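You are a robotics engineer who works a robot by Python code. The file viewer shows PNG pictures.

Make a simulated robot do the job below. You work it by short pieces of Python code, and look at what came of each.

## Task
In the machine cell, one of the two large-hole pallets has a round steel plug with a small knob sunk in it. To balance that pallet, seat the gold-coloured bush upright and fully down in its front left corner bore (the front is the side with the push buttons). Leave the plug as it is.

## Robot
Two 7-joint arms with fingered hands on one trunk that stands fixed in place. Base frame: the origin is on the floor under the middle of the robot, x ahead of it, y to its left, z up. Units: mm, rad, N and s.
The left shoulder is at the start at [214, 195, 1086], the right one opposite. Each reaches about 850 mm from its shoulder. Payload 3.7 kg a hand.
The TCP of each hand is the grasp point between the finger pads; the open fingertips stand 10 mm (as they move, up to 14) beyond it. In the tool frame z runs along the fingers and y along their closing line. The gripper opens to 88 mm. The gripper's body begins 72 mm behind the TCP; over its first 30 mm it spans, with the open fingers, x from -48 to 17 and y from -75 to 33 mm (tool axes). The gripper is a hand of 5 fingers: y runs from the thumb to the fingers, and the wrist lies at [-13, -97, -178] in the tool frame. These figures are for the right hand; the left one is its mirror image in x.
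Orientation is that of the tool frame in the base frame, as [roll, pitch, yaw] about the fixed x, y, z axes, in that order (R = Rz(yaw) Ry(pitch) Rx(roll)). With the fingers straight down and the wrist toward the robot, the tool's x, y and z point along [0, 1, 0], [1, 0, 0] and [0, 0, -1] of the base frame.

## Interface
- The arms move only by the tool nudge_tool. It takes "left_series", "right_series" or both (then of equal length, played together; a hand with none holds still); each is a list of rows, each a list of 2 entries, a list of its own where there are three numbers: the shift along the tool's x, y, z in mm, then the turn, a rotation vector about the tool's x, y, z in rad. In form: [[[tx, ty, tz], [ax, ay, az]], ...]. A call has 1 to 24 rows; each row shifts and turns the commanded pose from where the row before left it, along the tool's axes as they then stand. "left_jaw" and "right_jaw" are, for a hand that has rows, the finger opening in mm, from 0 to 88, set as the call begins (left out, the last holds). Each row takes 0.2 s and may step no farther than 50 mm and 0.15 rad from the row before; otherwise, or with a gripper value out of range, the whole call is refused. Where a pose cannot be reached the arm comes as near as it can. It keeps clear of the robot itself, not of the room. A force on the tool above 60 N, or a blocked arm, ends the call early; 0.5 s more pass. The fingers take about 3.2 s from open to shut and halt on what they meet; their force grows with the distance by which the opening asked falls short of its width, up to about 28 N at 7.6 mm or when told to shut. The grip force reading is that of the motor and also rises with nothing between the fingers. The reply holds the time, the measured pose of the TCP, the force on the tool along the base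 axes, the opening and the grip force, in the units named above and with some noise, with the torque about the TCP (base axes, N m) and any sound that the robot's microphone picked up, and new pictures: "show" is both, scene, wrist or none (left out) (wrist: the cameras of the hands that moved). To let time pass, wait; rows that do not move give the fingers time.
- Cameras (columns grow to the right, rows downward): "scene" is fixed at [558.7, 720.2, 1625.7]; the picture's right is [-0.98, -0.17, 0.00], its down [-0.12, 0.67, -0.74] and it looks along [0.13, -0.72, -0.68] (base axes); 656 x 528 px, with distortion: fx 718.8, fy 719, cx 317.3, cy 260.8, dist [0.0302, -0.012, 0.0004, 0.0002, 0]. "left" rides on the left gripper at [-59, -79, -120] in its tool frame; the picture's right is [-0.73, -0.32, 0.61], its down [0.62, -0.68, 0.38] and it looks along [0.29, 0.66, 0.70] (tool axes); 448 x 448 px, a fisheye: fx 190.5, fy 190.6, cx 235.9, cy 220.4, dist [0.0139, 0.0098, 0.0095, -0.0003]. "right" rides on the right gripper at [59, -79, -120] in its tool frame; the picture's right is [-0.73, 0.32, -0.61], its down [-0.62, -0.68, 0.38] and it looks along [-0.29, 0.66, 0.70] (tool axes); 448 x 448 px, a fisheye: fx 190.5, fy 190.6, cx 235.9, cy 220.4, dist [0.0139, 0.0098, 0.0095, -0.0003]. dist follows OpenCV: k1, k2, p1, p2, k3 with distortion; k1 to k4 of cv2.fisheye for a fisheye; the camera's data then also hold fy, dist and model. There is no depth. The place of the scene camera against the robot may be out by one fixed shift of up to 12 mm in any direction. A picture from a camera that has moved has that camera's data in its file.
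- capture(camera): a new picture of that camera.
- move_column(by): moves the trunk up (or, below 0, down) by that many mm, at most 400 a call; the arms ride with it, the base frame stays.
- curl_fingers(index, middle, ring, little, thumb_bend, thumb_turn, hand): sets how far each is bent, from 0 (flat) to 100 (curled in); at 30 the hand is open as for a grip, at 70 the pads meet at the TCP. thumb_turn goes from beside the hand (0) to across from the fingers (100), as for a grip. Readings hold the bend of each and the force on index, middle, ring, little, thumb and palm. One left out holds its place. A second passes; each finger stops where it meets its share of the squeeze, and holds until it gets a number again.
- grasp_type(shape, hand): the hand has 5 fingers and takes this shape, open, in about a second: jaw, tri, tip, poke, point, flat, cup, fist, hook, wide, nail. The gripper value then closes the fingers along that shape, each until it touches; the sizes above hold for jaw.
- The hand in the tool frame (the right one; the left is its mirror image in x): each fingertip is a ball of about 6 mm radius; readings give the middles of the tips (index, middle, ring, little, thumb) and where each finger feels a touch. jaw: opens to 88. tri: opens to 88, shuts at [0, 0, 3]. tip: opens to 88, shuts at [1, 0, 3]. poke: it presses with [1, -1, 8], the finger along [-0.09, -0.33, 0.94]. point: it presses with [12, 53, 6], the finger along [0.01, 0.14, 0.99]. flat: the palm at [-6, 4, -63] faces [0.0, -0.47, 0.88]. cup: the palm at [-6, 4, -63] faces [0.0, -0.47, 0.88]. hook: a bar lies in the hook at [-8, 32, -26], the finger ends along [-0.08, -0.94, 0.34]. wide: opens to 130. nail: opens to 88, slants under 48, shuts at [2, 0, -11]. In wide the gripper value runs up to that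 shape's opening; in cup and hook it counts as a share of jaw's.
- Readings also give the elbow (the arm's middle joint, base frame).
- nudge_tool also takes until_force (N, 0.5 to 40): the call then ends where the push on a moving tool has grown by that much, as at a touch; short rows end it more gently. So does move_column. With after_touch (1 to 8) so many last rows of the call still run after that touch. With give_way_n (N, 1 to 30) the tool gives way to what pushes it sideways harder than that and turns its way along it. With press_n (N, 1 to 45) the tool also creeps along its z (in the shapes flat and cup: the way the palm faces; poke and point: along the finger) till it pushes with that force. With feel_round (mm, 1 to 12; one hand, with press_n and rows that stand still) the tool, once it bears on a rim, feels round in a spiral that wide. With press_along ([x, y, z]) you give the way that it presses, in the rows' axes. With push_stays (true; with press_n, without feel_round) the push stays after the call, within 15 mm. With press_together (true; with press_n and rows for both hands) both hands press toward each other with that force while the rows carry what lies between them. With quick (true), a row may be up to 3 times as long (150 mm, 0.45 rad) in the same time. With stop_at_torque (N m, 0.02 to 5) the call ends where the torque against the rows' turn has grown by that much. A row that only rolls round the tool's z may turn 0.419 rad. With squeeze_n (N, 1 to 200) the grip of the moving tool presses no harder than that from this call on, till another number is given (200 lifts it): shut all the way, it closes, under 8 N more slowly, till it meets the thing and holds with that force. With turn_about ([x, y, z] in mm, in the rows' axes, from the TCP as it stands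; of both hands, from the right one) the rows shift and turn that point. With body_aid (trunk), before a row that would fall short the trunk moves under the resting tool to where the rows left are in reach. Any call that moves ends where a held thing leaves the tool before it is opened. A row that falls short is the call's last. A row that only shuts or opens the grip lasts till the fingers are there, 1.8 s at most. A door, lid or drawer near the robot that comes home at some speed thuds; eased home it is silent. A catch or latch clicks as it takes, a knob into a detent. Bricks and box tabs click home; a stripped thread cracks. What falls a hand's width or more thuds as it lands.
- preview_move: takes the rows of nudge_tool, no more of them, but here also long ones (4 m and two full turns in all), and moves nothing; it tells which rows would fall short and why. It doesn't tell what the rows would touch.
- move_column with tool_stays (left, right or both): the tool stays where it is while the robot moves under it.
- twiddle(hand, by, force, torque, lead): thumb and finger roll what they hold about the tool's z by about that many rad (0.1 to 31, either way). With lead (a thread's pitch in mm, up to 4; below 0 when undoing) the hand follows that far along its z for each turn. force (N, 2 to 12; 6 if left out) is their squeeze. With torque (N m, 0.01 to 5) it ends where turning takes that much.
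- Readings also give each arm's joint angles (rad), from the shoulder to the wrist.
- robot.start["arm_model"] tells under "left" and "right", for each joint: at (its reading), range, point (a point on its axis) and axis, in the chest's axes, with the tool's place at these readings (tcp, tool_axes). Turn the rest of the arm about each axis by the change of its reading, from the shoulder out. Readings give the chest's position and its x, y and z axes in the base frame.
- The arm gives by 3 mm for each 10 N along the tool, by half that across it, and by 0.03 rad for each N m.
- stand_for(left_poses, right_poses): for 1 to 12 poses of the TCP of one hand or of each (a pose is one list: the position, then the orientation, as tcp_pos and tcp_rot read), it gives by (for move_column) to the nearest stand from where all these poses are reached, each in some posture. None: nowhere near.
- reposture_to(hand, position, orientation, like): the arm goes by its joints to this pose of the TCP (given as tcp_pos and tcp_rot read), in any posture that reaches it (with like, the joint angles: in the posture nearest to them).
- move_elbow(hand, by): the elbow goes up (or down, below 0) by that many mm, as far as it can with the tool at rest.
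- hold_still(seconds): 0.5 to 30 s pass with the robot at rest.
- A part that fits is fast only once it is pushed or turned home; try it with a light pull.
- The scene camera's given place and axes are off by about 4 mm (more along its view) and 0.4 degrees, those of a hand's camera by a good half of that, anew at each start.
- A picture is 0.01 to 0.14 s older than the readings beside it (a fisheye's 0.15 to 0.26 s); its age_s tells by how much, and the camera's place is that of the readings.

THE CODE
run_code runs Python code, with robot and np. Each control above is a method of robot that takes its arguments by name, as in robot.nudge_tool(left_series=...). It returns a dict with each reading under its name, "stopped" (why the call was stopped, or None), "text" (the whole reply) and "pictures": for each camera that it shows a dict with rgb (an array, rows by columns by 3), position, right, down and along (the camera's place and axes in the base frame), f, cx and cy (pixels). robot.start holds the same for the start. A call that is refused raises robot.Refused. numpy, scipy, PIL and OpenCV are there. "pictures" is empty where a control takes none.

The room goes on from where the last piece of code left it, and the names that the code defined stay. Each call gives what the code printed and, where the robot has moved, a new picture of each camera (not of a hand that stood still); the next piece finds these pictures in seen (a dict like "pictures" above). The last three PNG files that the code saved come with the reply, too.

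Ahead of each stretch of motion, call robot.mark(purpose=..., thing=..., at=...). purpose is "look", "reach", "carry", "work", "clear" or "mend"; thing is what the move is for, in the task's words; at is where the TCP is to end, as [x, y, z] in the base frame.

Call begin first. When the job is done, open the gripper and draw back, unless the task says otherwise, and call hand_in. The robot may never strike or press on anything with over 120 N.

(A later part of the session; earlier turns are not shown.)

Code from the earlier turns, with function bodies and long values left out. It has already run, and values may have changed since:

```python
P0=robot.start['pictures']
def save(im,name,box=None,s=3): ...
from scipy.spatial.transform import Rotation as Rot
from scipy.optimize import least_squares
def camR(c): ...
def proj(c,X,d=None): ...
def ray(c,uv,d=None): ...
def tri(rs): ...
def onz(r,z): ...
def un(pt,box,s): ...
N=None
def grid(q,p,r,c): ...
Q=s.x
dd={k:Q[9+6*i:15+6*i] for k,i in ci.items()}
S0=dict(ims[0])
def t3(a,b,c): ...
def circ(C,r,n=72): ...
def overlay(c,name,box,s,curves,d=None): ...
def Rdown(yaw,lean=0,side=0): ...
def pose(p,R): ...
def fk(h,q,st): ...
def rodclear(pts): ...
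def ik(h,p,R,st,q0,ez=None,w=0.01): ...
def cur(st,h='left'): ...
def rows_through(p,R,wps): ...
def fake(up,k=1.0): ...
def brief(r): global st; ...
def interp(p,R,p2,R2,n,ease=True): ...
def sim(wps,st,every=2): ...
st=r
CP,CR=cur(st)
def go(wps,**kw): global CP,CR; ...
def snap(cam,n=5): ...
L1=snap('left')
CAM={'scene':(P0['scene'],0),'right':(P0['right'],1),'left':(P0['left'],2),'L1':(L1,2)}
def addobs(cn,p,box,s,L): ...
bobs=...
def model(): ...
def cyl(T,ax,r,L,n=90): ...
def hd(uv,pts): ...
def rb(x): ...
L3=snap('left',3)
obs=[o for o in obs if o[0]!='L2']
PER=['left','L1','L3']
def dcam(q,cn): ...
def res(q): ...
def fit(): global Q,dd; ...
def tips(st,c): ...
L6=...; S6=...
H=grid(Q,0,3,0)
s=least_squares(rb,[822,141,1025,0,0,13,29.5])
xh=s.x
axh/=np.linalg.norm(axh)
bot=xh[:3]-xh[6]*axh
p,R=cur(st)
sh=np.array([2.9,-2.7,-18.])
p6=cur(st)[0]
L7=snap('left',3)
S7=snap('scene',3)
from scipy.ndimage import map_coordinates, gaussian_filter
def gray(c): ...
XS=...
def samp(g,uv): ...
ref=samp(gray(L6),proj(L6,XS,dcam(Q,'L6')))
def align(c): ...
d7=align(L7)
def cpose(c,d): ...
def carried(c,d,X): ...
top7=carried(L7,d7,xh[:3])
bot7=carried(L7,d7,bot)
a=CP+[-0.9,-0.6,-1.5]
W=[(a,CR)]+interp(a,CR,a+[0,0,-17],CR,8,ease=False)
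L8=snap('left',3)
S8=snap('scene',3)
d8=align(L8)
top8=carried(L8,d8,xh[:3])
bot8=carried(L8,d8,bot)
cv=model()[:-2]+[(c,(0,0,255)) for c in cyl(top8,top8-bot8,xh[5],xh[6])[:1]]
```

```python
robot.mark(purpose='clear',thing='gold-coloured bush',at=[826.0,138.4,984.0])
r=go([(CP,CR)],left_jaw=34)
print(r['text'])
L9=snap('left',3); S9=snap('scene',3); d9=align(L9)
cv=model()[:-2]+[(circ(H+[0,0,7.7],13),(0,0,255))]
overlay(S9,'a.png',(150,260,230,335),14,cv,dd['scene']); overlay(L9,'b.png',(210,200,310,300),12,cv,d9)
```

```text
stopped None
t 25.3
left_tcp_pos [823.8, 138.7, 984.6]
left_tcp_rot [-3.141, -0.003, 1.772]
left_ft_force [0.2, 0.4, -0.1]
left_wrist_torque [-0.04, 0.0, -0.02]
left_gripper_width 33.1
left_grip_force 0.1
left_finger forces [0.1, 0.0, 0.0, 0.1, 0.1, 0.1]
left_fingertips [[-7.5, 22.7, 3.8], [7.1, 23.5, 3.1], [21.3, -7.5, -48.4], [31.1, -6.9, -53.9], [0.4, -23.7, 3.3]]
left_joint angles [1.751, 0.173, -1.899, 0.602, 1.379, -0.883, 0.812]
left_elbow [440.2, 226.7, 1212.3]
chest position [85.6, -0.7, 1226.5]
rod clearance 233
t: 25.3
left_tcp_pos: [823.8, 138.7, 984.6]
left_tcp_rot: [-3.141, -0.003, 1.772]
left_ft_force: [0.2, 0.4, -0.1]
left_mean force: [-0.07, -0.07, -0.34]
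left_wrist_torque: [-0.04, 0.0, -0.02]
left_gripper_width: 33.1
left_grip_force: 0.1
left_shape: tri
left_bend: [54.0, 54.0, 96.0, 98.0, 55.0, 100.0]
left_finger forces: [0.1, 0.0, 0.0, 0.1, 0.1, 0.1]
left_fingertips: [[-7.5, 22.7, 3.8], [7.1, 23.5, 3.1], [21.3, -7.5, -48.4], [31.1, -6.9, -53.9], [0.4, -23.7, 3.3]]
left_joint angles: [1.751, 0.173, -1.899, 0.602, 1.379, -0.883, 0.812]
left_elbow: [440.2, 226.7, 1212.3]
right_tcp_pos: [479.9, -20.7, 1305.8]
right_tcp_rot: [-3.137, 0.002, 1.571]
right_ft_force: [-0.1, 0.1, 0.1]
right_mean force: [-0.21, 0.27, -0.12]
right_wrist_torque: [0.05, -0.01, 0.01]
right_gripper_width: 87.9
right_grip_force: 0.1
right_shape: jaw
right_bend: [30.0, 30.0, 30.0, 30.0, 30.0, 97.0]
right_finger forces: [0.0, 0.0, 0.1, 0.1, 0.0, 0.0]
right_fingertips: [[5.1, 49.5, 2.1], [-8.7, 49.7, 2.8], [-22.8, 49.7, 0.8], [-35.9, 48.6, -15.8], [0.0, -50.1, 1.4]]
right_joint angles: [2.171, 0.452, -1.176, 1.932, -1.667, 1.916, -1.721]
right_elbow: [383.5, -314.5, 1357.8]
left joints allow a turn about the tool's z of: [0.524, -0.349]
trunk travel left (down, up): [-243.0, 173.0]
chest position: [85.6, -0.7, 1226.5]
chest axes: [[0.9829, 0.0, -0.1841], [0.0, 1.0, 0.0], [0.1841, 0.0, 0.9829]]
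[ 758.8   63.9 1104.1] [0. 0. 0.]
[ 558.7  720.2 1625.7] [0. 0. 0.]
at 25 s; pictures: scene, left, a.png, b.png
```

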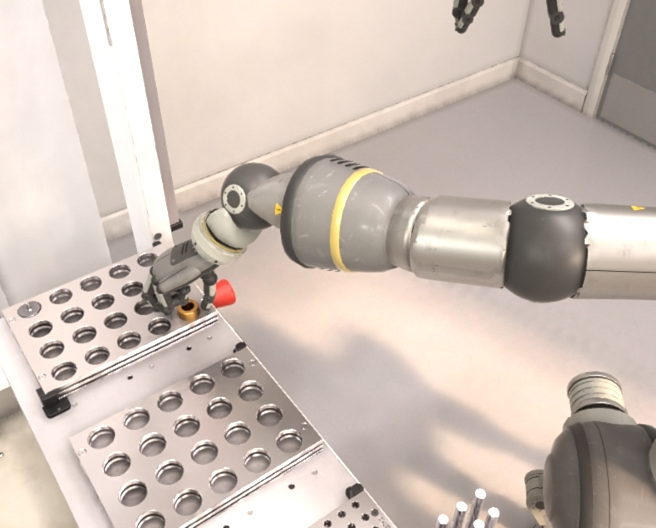

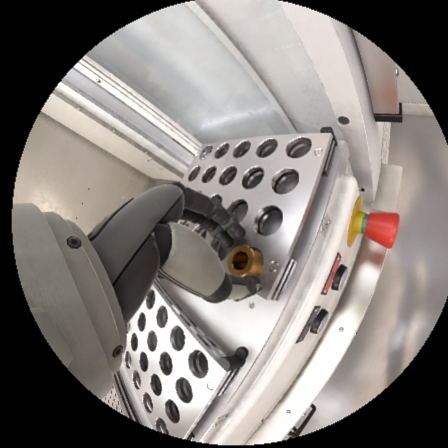

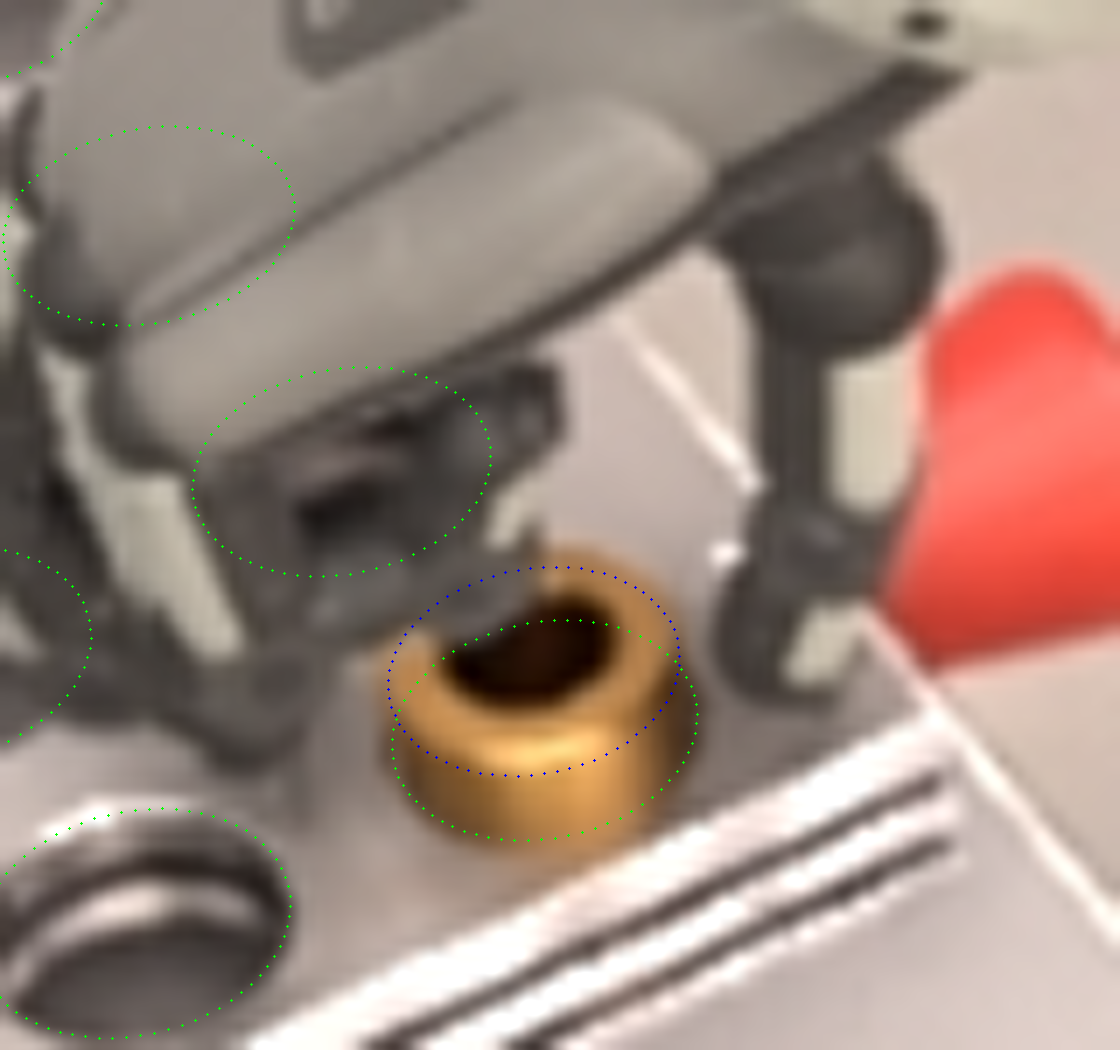

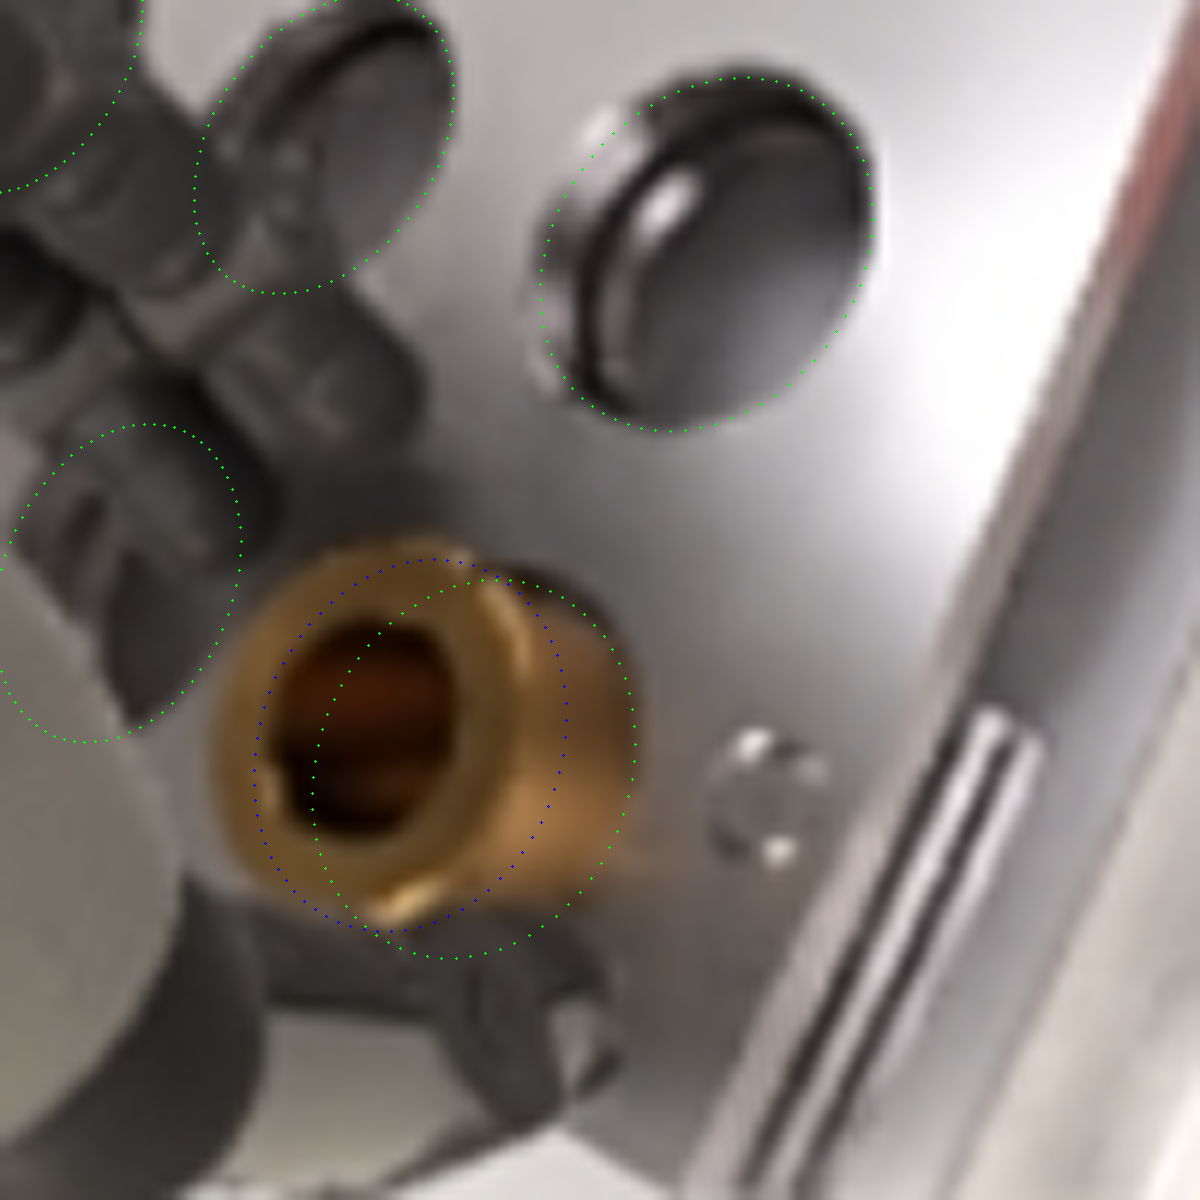

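```python
T,e=tri([ray(S9,un((529,648),(150,260),14),dd['scene']),ray(L9,un((366,730),(210,200),12),d9)]); print('top',T-H,e)
sc=lambda p: ray(P0['scene'],un(p,(0,220),4),dd['scene'])
l3=lambda p: ray(L3,un(p,(280,100),8),dcam(Q,'L3'))
l6=lambda p: ray(L6,un(p,(200,200),10),dcam(Q,'L6'))
l1=lambda p: ray(L1,un(p,(290,85),8),dcam(Q,'L1'))
for nm,rs in [('screw1',[sc((838,470)),l6((712,1030))]),('screw2',[sc((604,586)),l3((897,868))]),('screw3',[sc((296,739)),l3((455,480))]),
              ('hole1',[sc((756,513)),l6((513,912)),l3((1165,1158)),l1((632,870))]),('hole2',[sc((520,630)),l3((757,739)),l1((328,696))]),
              ('plate screw',[sc((811,325)),l6((923,697)),l1((957,760))])]:
    X,e=tri(rs); print(nm,X,round(X[2]-H[2],1),np.round(e,2))
print('old bush',tri([ray(CAM[cn][0],uv,dcam(Q,cn)) for cn,uv in bobs])[0][2]-H[2])
save(L9['rgb'],'a.png',(160,220,320,400),7)
RR=snap('right',6); save(RR['rgb'],'b.png',(80,110,220,190),10)
save(S9['rgb'],'c.png',(25,330,145,430),10)
```

```text
top [ 0.068  0.45  11.156] [np.float64(0.22234245142104142), np.float64(0.22234245142123735)]
screw1 [791.806 159.468 952.678] -21.2 [0. 0.]
screw2 [849.002 216.102 951.969] -21.9 [0.09 0.09]
screw3 [917.387 285.087 952.312] -21.6 [0.32 0.32]
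hole1 [812.494 180.323 952.532] -21.4 [0.56 0.11 0.29 0.47]
hole2 [868.292 236.199 951.964] -21.9 [0.36 0.12 0.31]
plate screw [810.374 119.116 974.673] 0.8 [0.37 0.2  0.5 ]
old bush 29.3736764389904
[ 401.4   38.3 1424.2] [0. 0. 0.]
at 25 s; pictures: a.png, b.png, c.png
```

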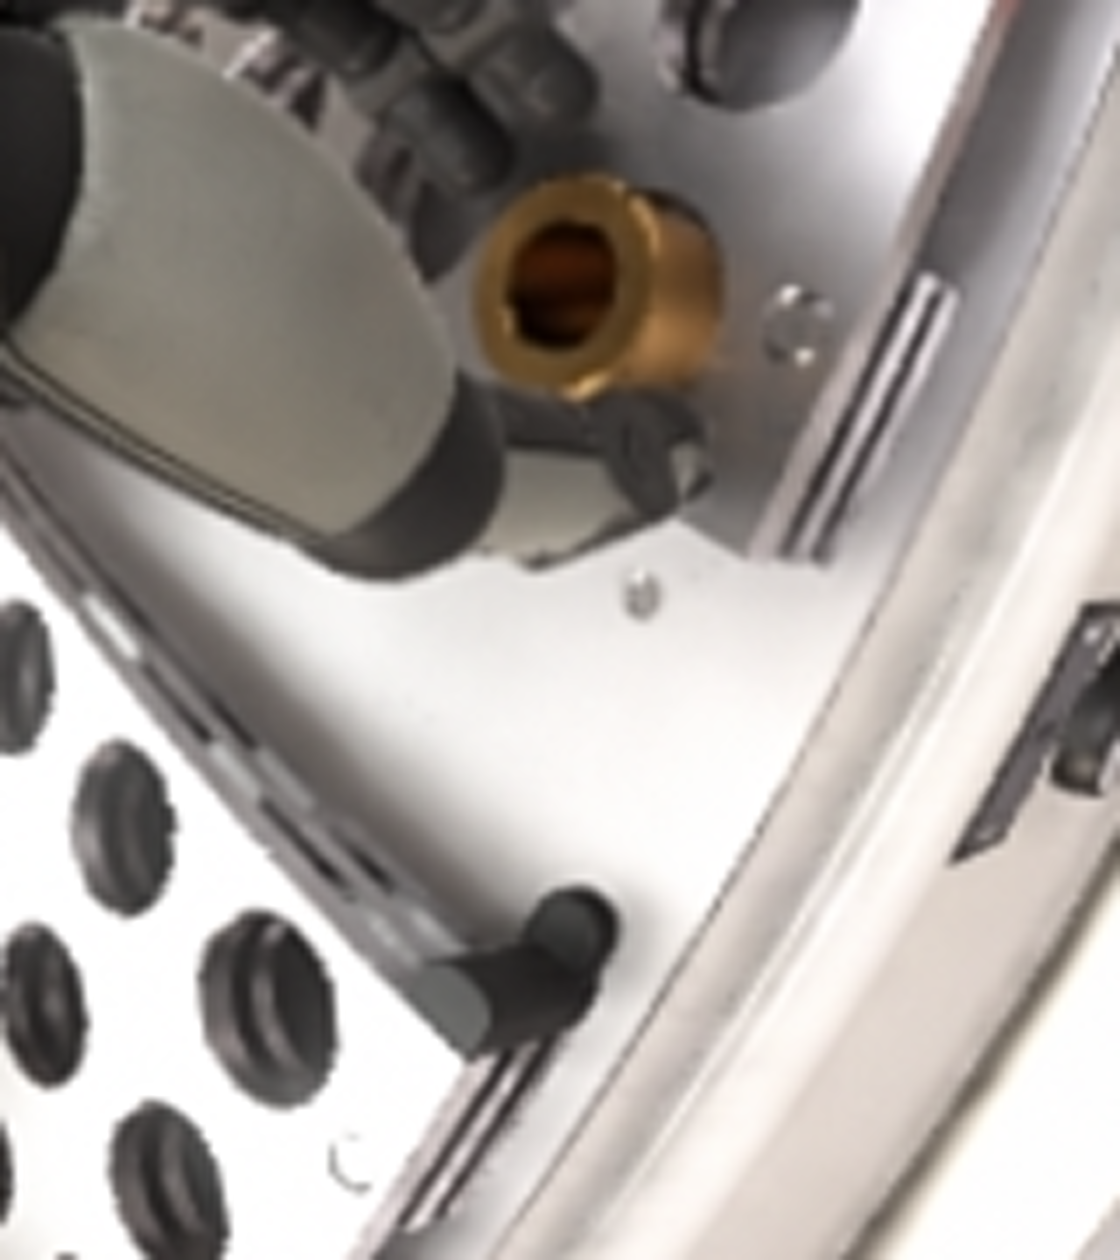

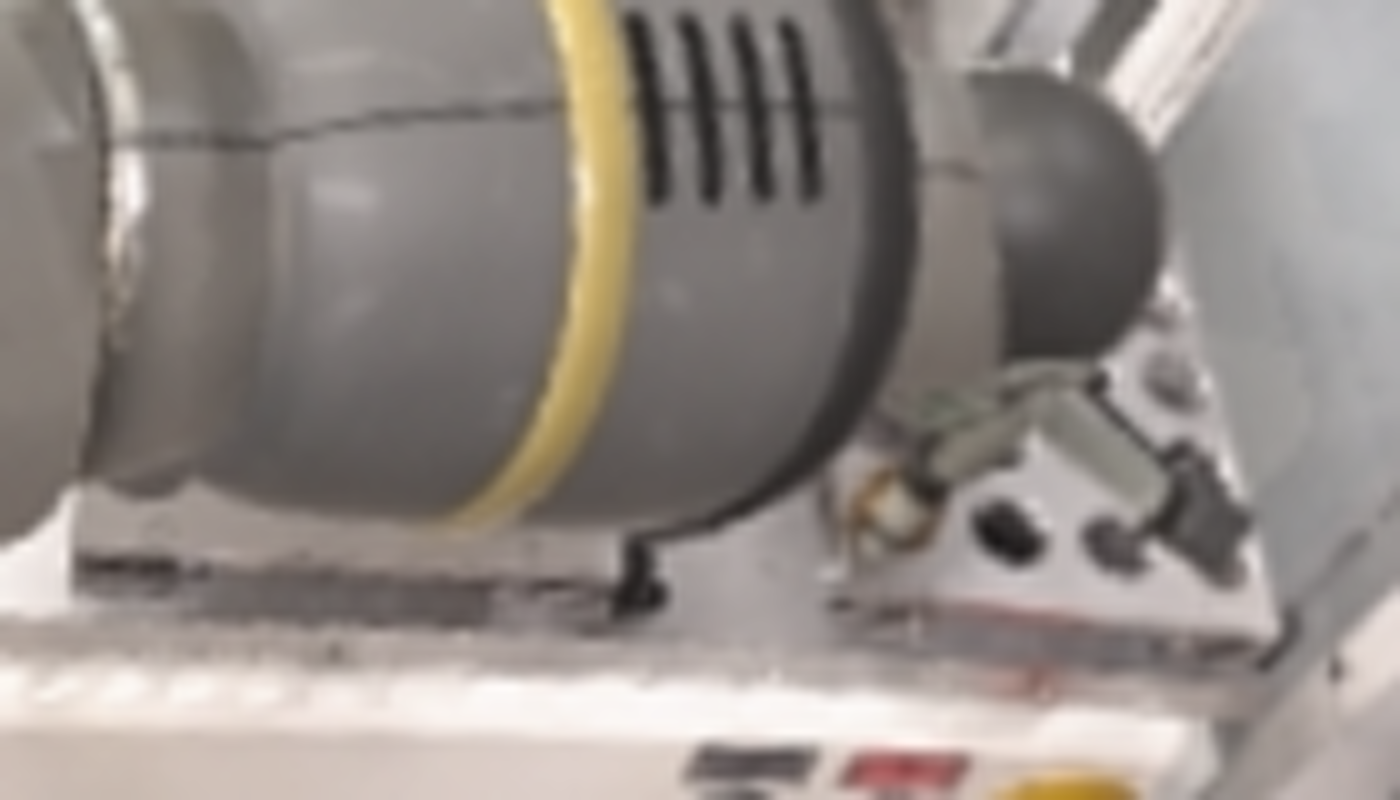

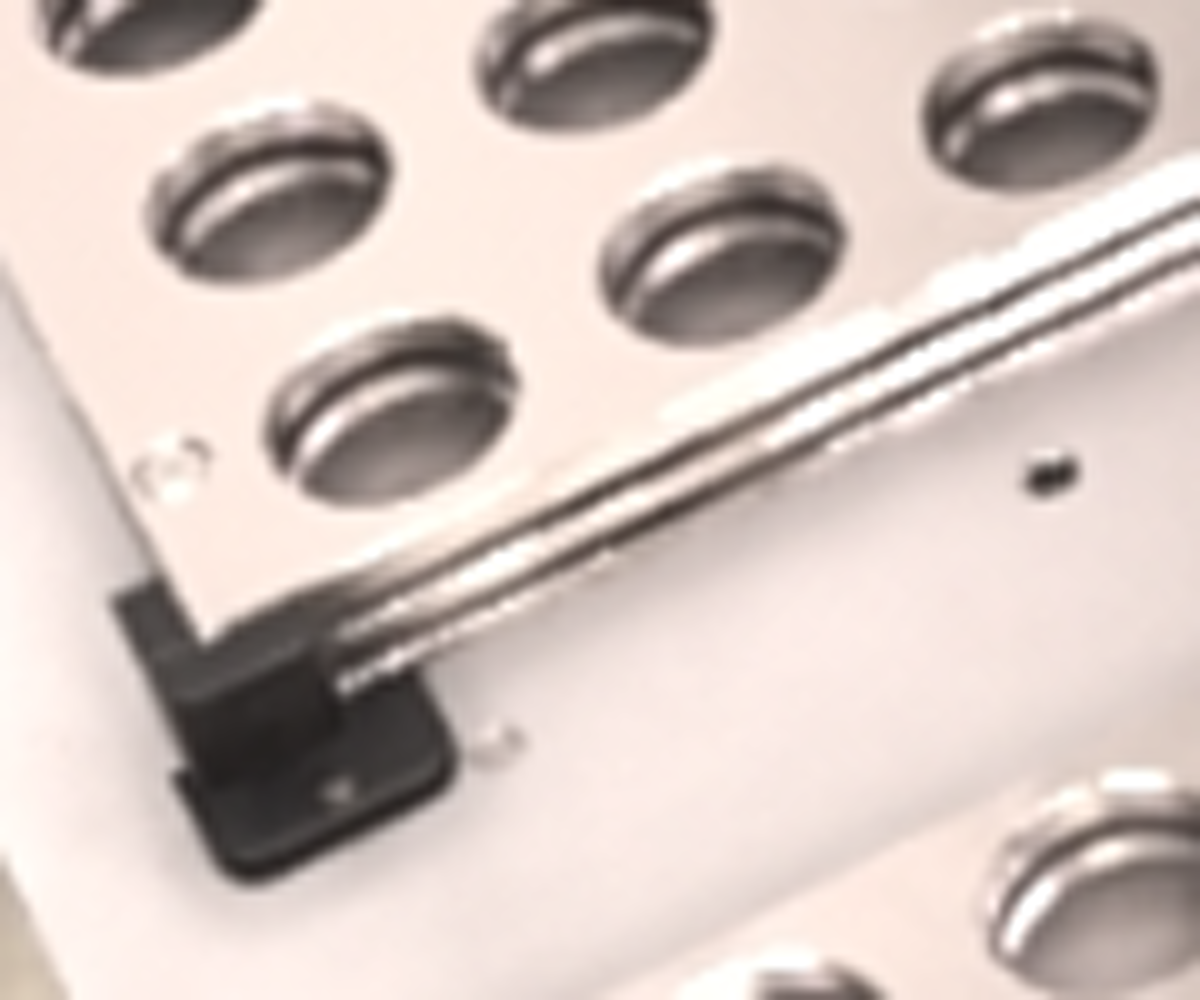

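```python
C=onz(ray(S9,un((205,642),(25,330),10),dd['scene']),H[2]); u=np.array([np.cos(Q[2]),np.sin(Q[2]),0]); print(C,(C-H)@np.cross([0,0,1],u))
g=S0['rgb'].astype(float).mean(2)
for z in np.arange(1,-26,-1.):
    print(z,[int(samp(g,proj(S0,C-np.outer(np.arange(a_,b_,.5),u)+[0,0,z],dd['scene'])).mean()) for a_,b_ in ((17,22),(25,50),(60,120))])
```

```text
[943.561 290.951 973.91 ] 20.396561087948847
1.0 [243, 246, 248]
0.0 [220, 245, 251]
-1.0 [198, 244, 251]
-2.0 [188, 243, 251]
-3.0 [180, 235, 245]
-4.0 [160, 205, 219]
-5.0 [128, 155, 170]
-6.0 [110, 117, 130]
-7.0 [124, 120, 132]
-8.0 [168, 163, 177]
-9.0 [199, 210, 224]
-10.0 [189, 235, 245]
-11.0 [159, 236, 243]
-12.0 [127, 210, 220]
-13.0 [101, 162, 173]
-14.0 [96, 120, 130]
-15.0 [123, 113, 124]
-16.0 [170, 145, 158]
-17.0 [199, 184, 199]
-18.0 [179, 198, 216]
-19.0 [132, 191, 212]
-20.0 [98, 184, 203]
-21.0 [85, 184, 198]
-22.0 [85, 188, 197]
-23.0 [89, 192, 198]
-24.0 [91, 195, 201]
-25.0 [90, 198, 203]
at 25 s; pictures: none, as the robot has not moved
```

```python
a=CP+[0,0,28]; E=np.array([690,105,1095.])
W=[(CP+[0,0,10],CR),(a,CR)]
c1=a+[0,0,55]
for s_ in (.17,.35,.53,.70,.84,.94,1.0):
    W.append(((1-s_)**2*a+2*s_*(1-s_)*c1+s_*s_*E,CR))
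q=np.array(st['left_joint angles']); cl=[]
for p_,R_ in W:
    q,e=ik('left',p_,R_,st,q,None,1.0); cl.append(round(rodclear(fk('left',q,st)[0])))
print(cl)
if min(cl)>120:
    robot.mark(purpose='clear',thing='gold-coloured bush',at=[690.,105.,1095.])
    r=go(W,left_jaw=70)
    S10=snap('scene',4); L10=snap('left',3)
    save(S10['rgb'],'a.png',(0,220,340,528),4)
    overlay(S10,'b.png',(150,270,230,340),12,model()[:-2]+[(circ(H+[0,0,11.2],13),(0,0,255))],dd['scene'])
    df=np.clip(np.abs(S10['rgb'].astype(int)-S0['rgb'])*3,0,255).astype(np.uint8); save(df,'c.png',None,2)
```

```text
[229, 228, 224, 214, 205, 199, 198, 199, 201]
stopped None
t 27.8
left_tcp_pos [691.2, 104.3, 1094.0]
left_tcp_rot [-3.141, -0.003, 1.774]
left_ft_force [-0.7, 0.2, -0.2]
left_wrist_torque [0.0, -0.06, 0.01]
left_gripper_width 71.8
left_grip_force 0.1
left_finger forces [0.0, 0.1, 0.1, 0.1, 0.0, 0.0]
left_fingertips [[-8.0, 40.8, 3.4], [6.6, 41.3, 3.6], [20.9, -5.7, -47.4], [31.1, -7.0, -51.1], [-0.4, -40.7, 2.7]]
left_joint angles [2.135, 0.489, -1.984, 1.548, 1.267, -1.159, 1.361]
left_elbow [395.2, 326.4, 1323.7]
chest position [83.9, -0.7, 1226.3]
rod clearance 209
[ 558.7  720.2 1625.7] [0. 0. 0.]
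[ 624.7   29.1 1212.9] [0. 0. 0.]
at 28 s; pictures: scene, left, a.png, b.png, c.png
```

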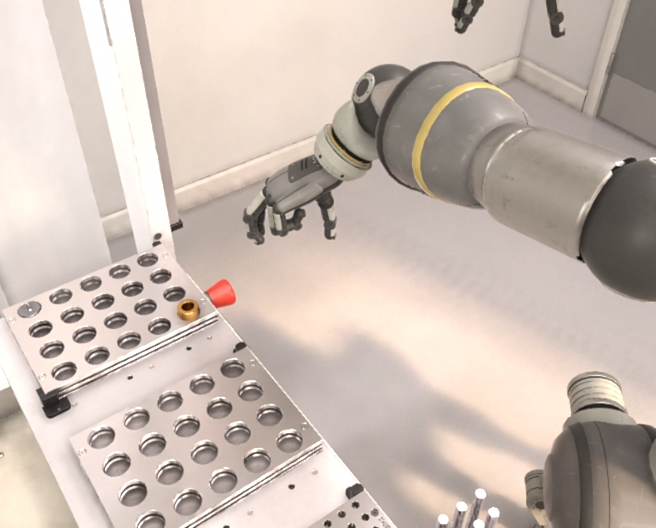

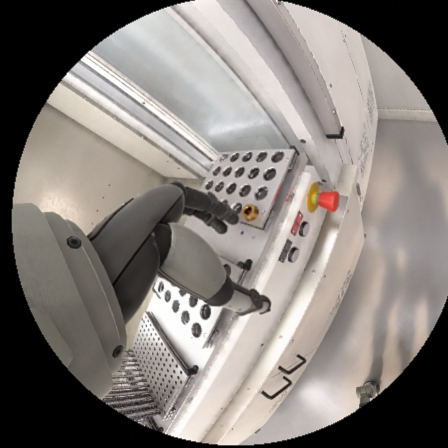

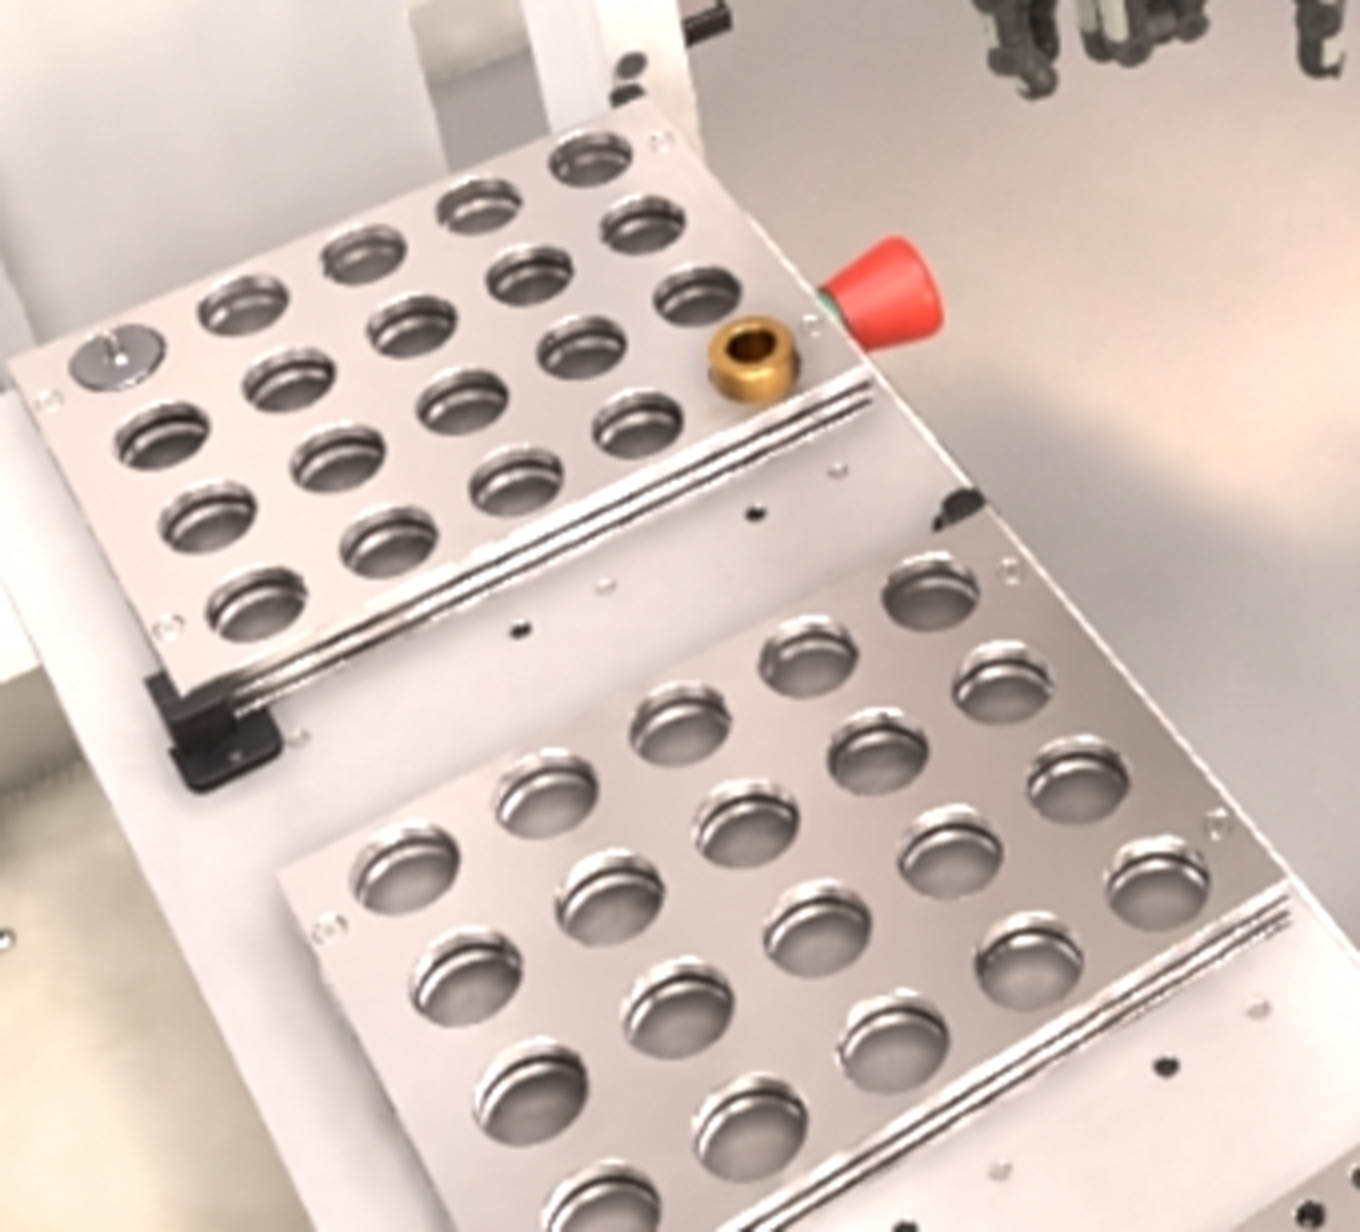

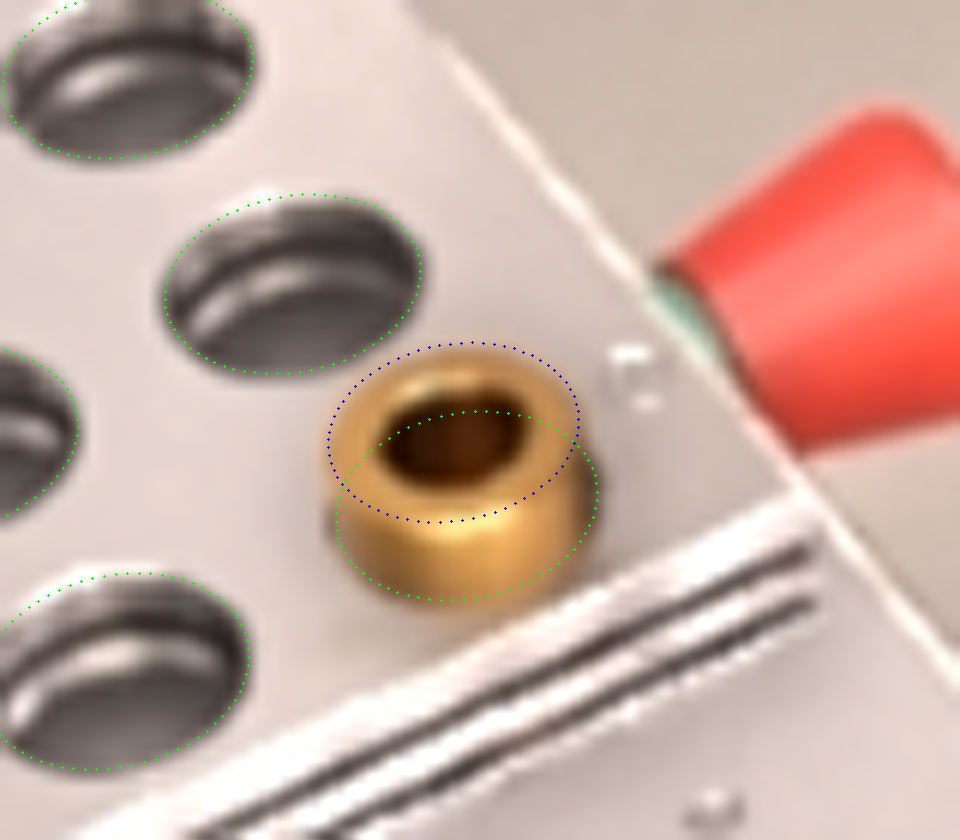

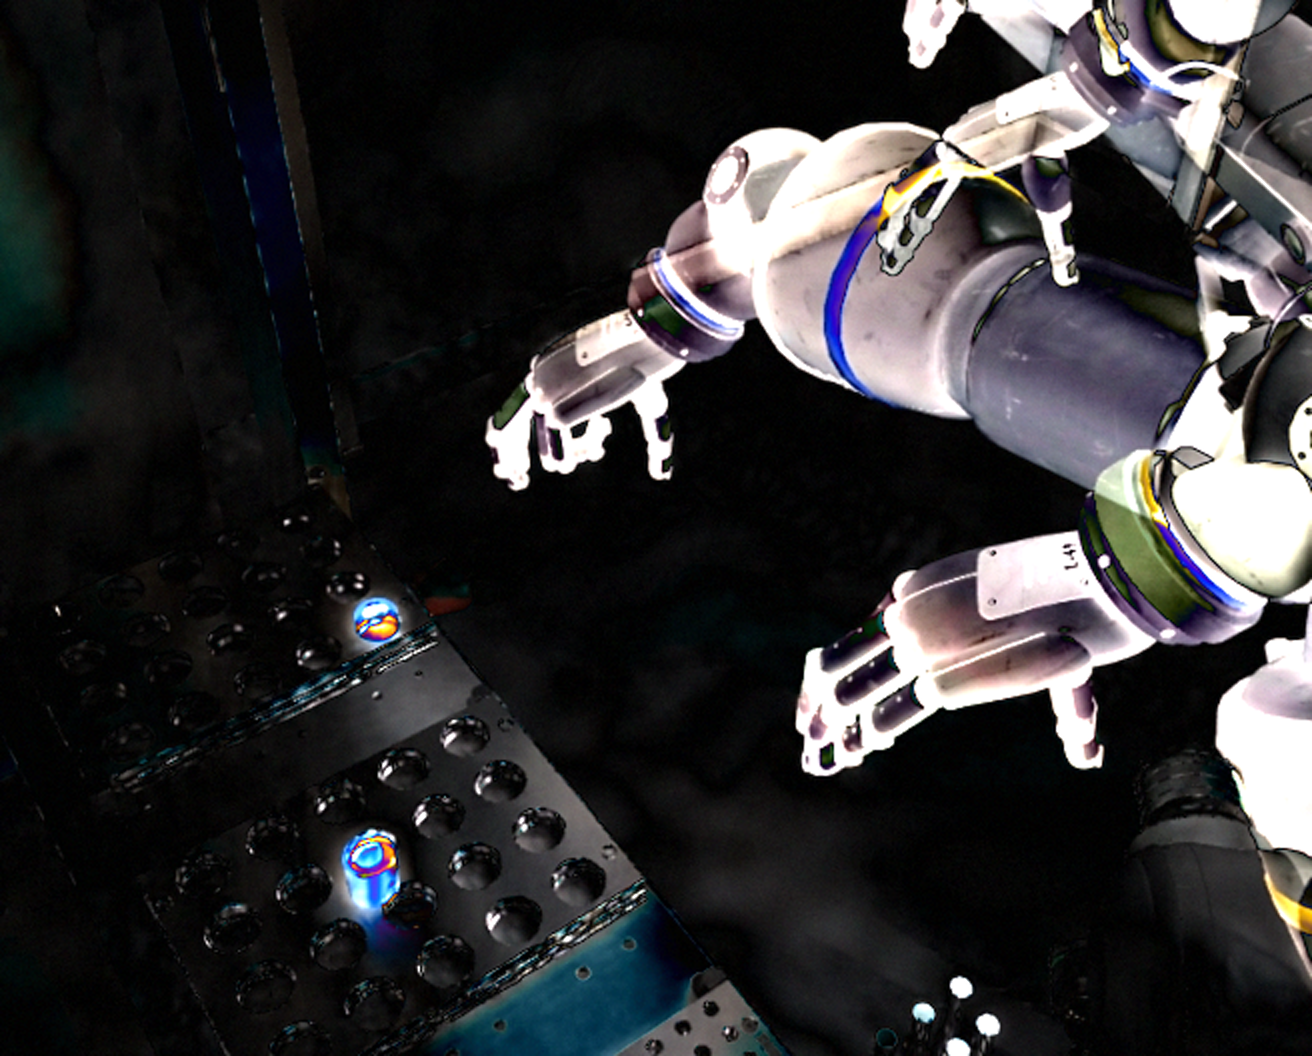

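Request:
hand_in()

```text
Handed in.
```

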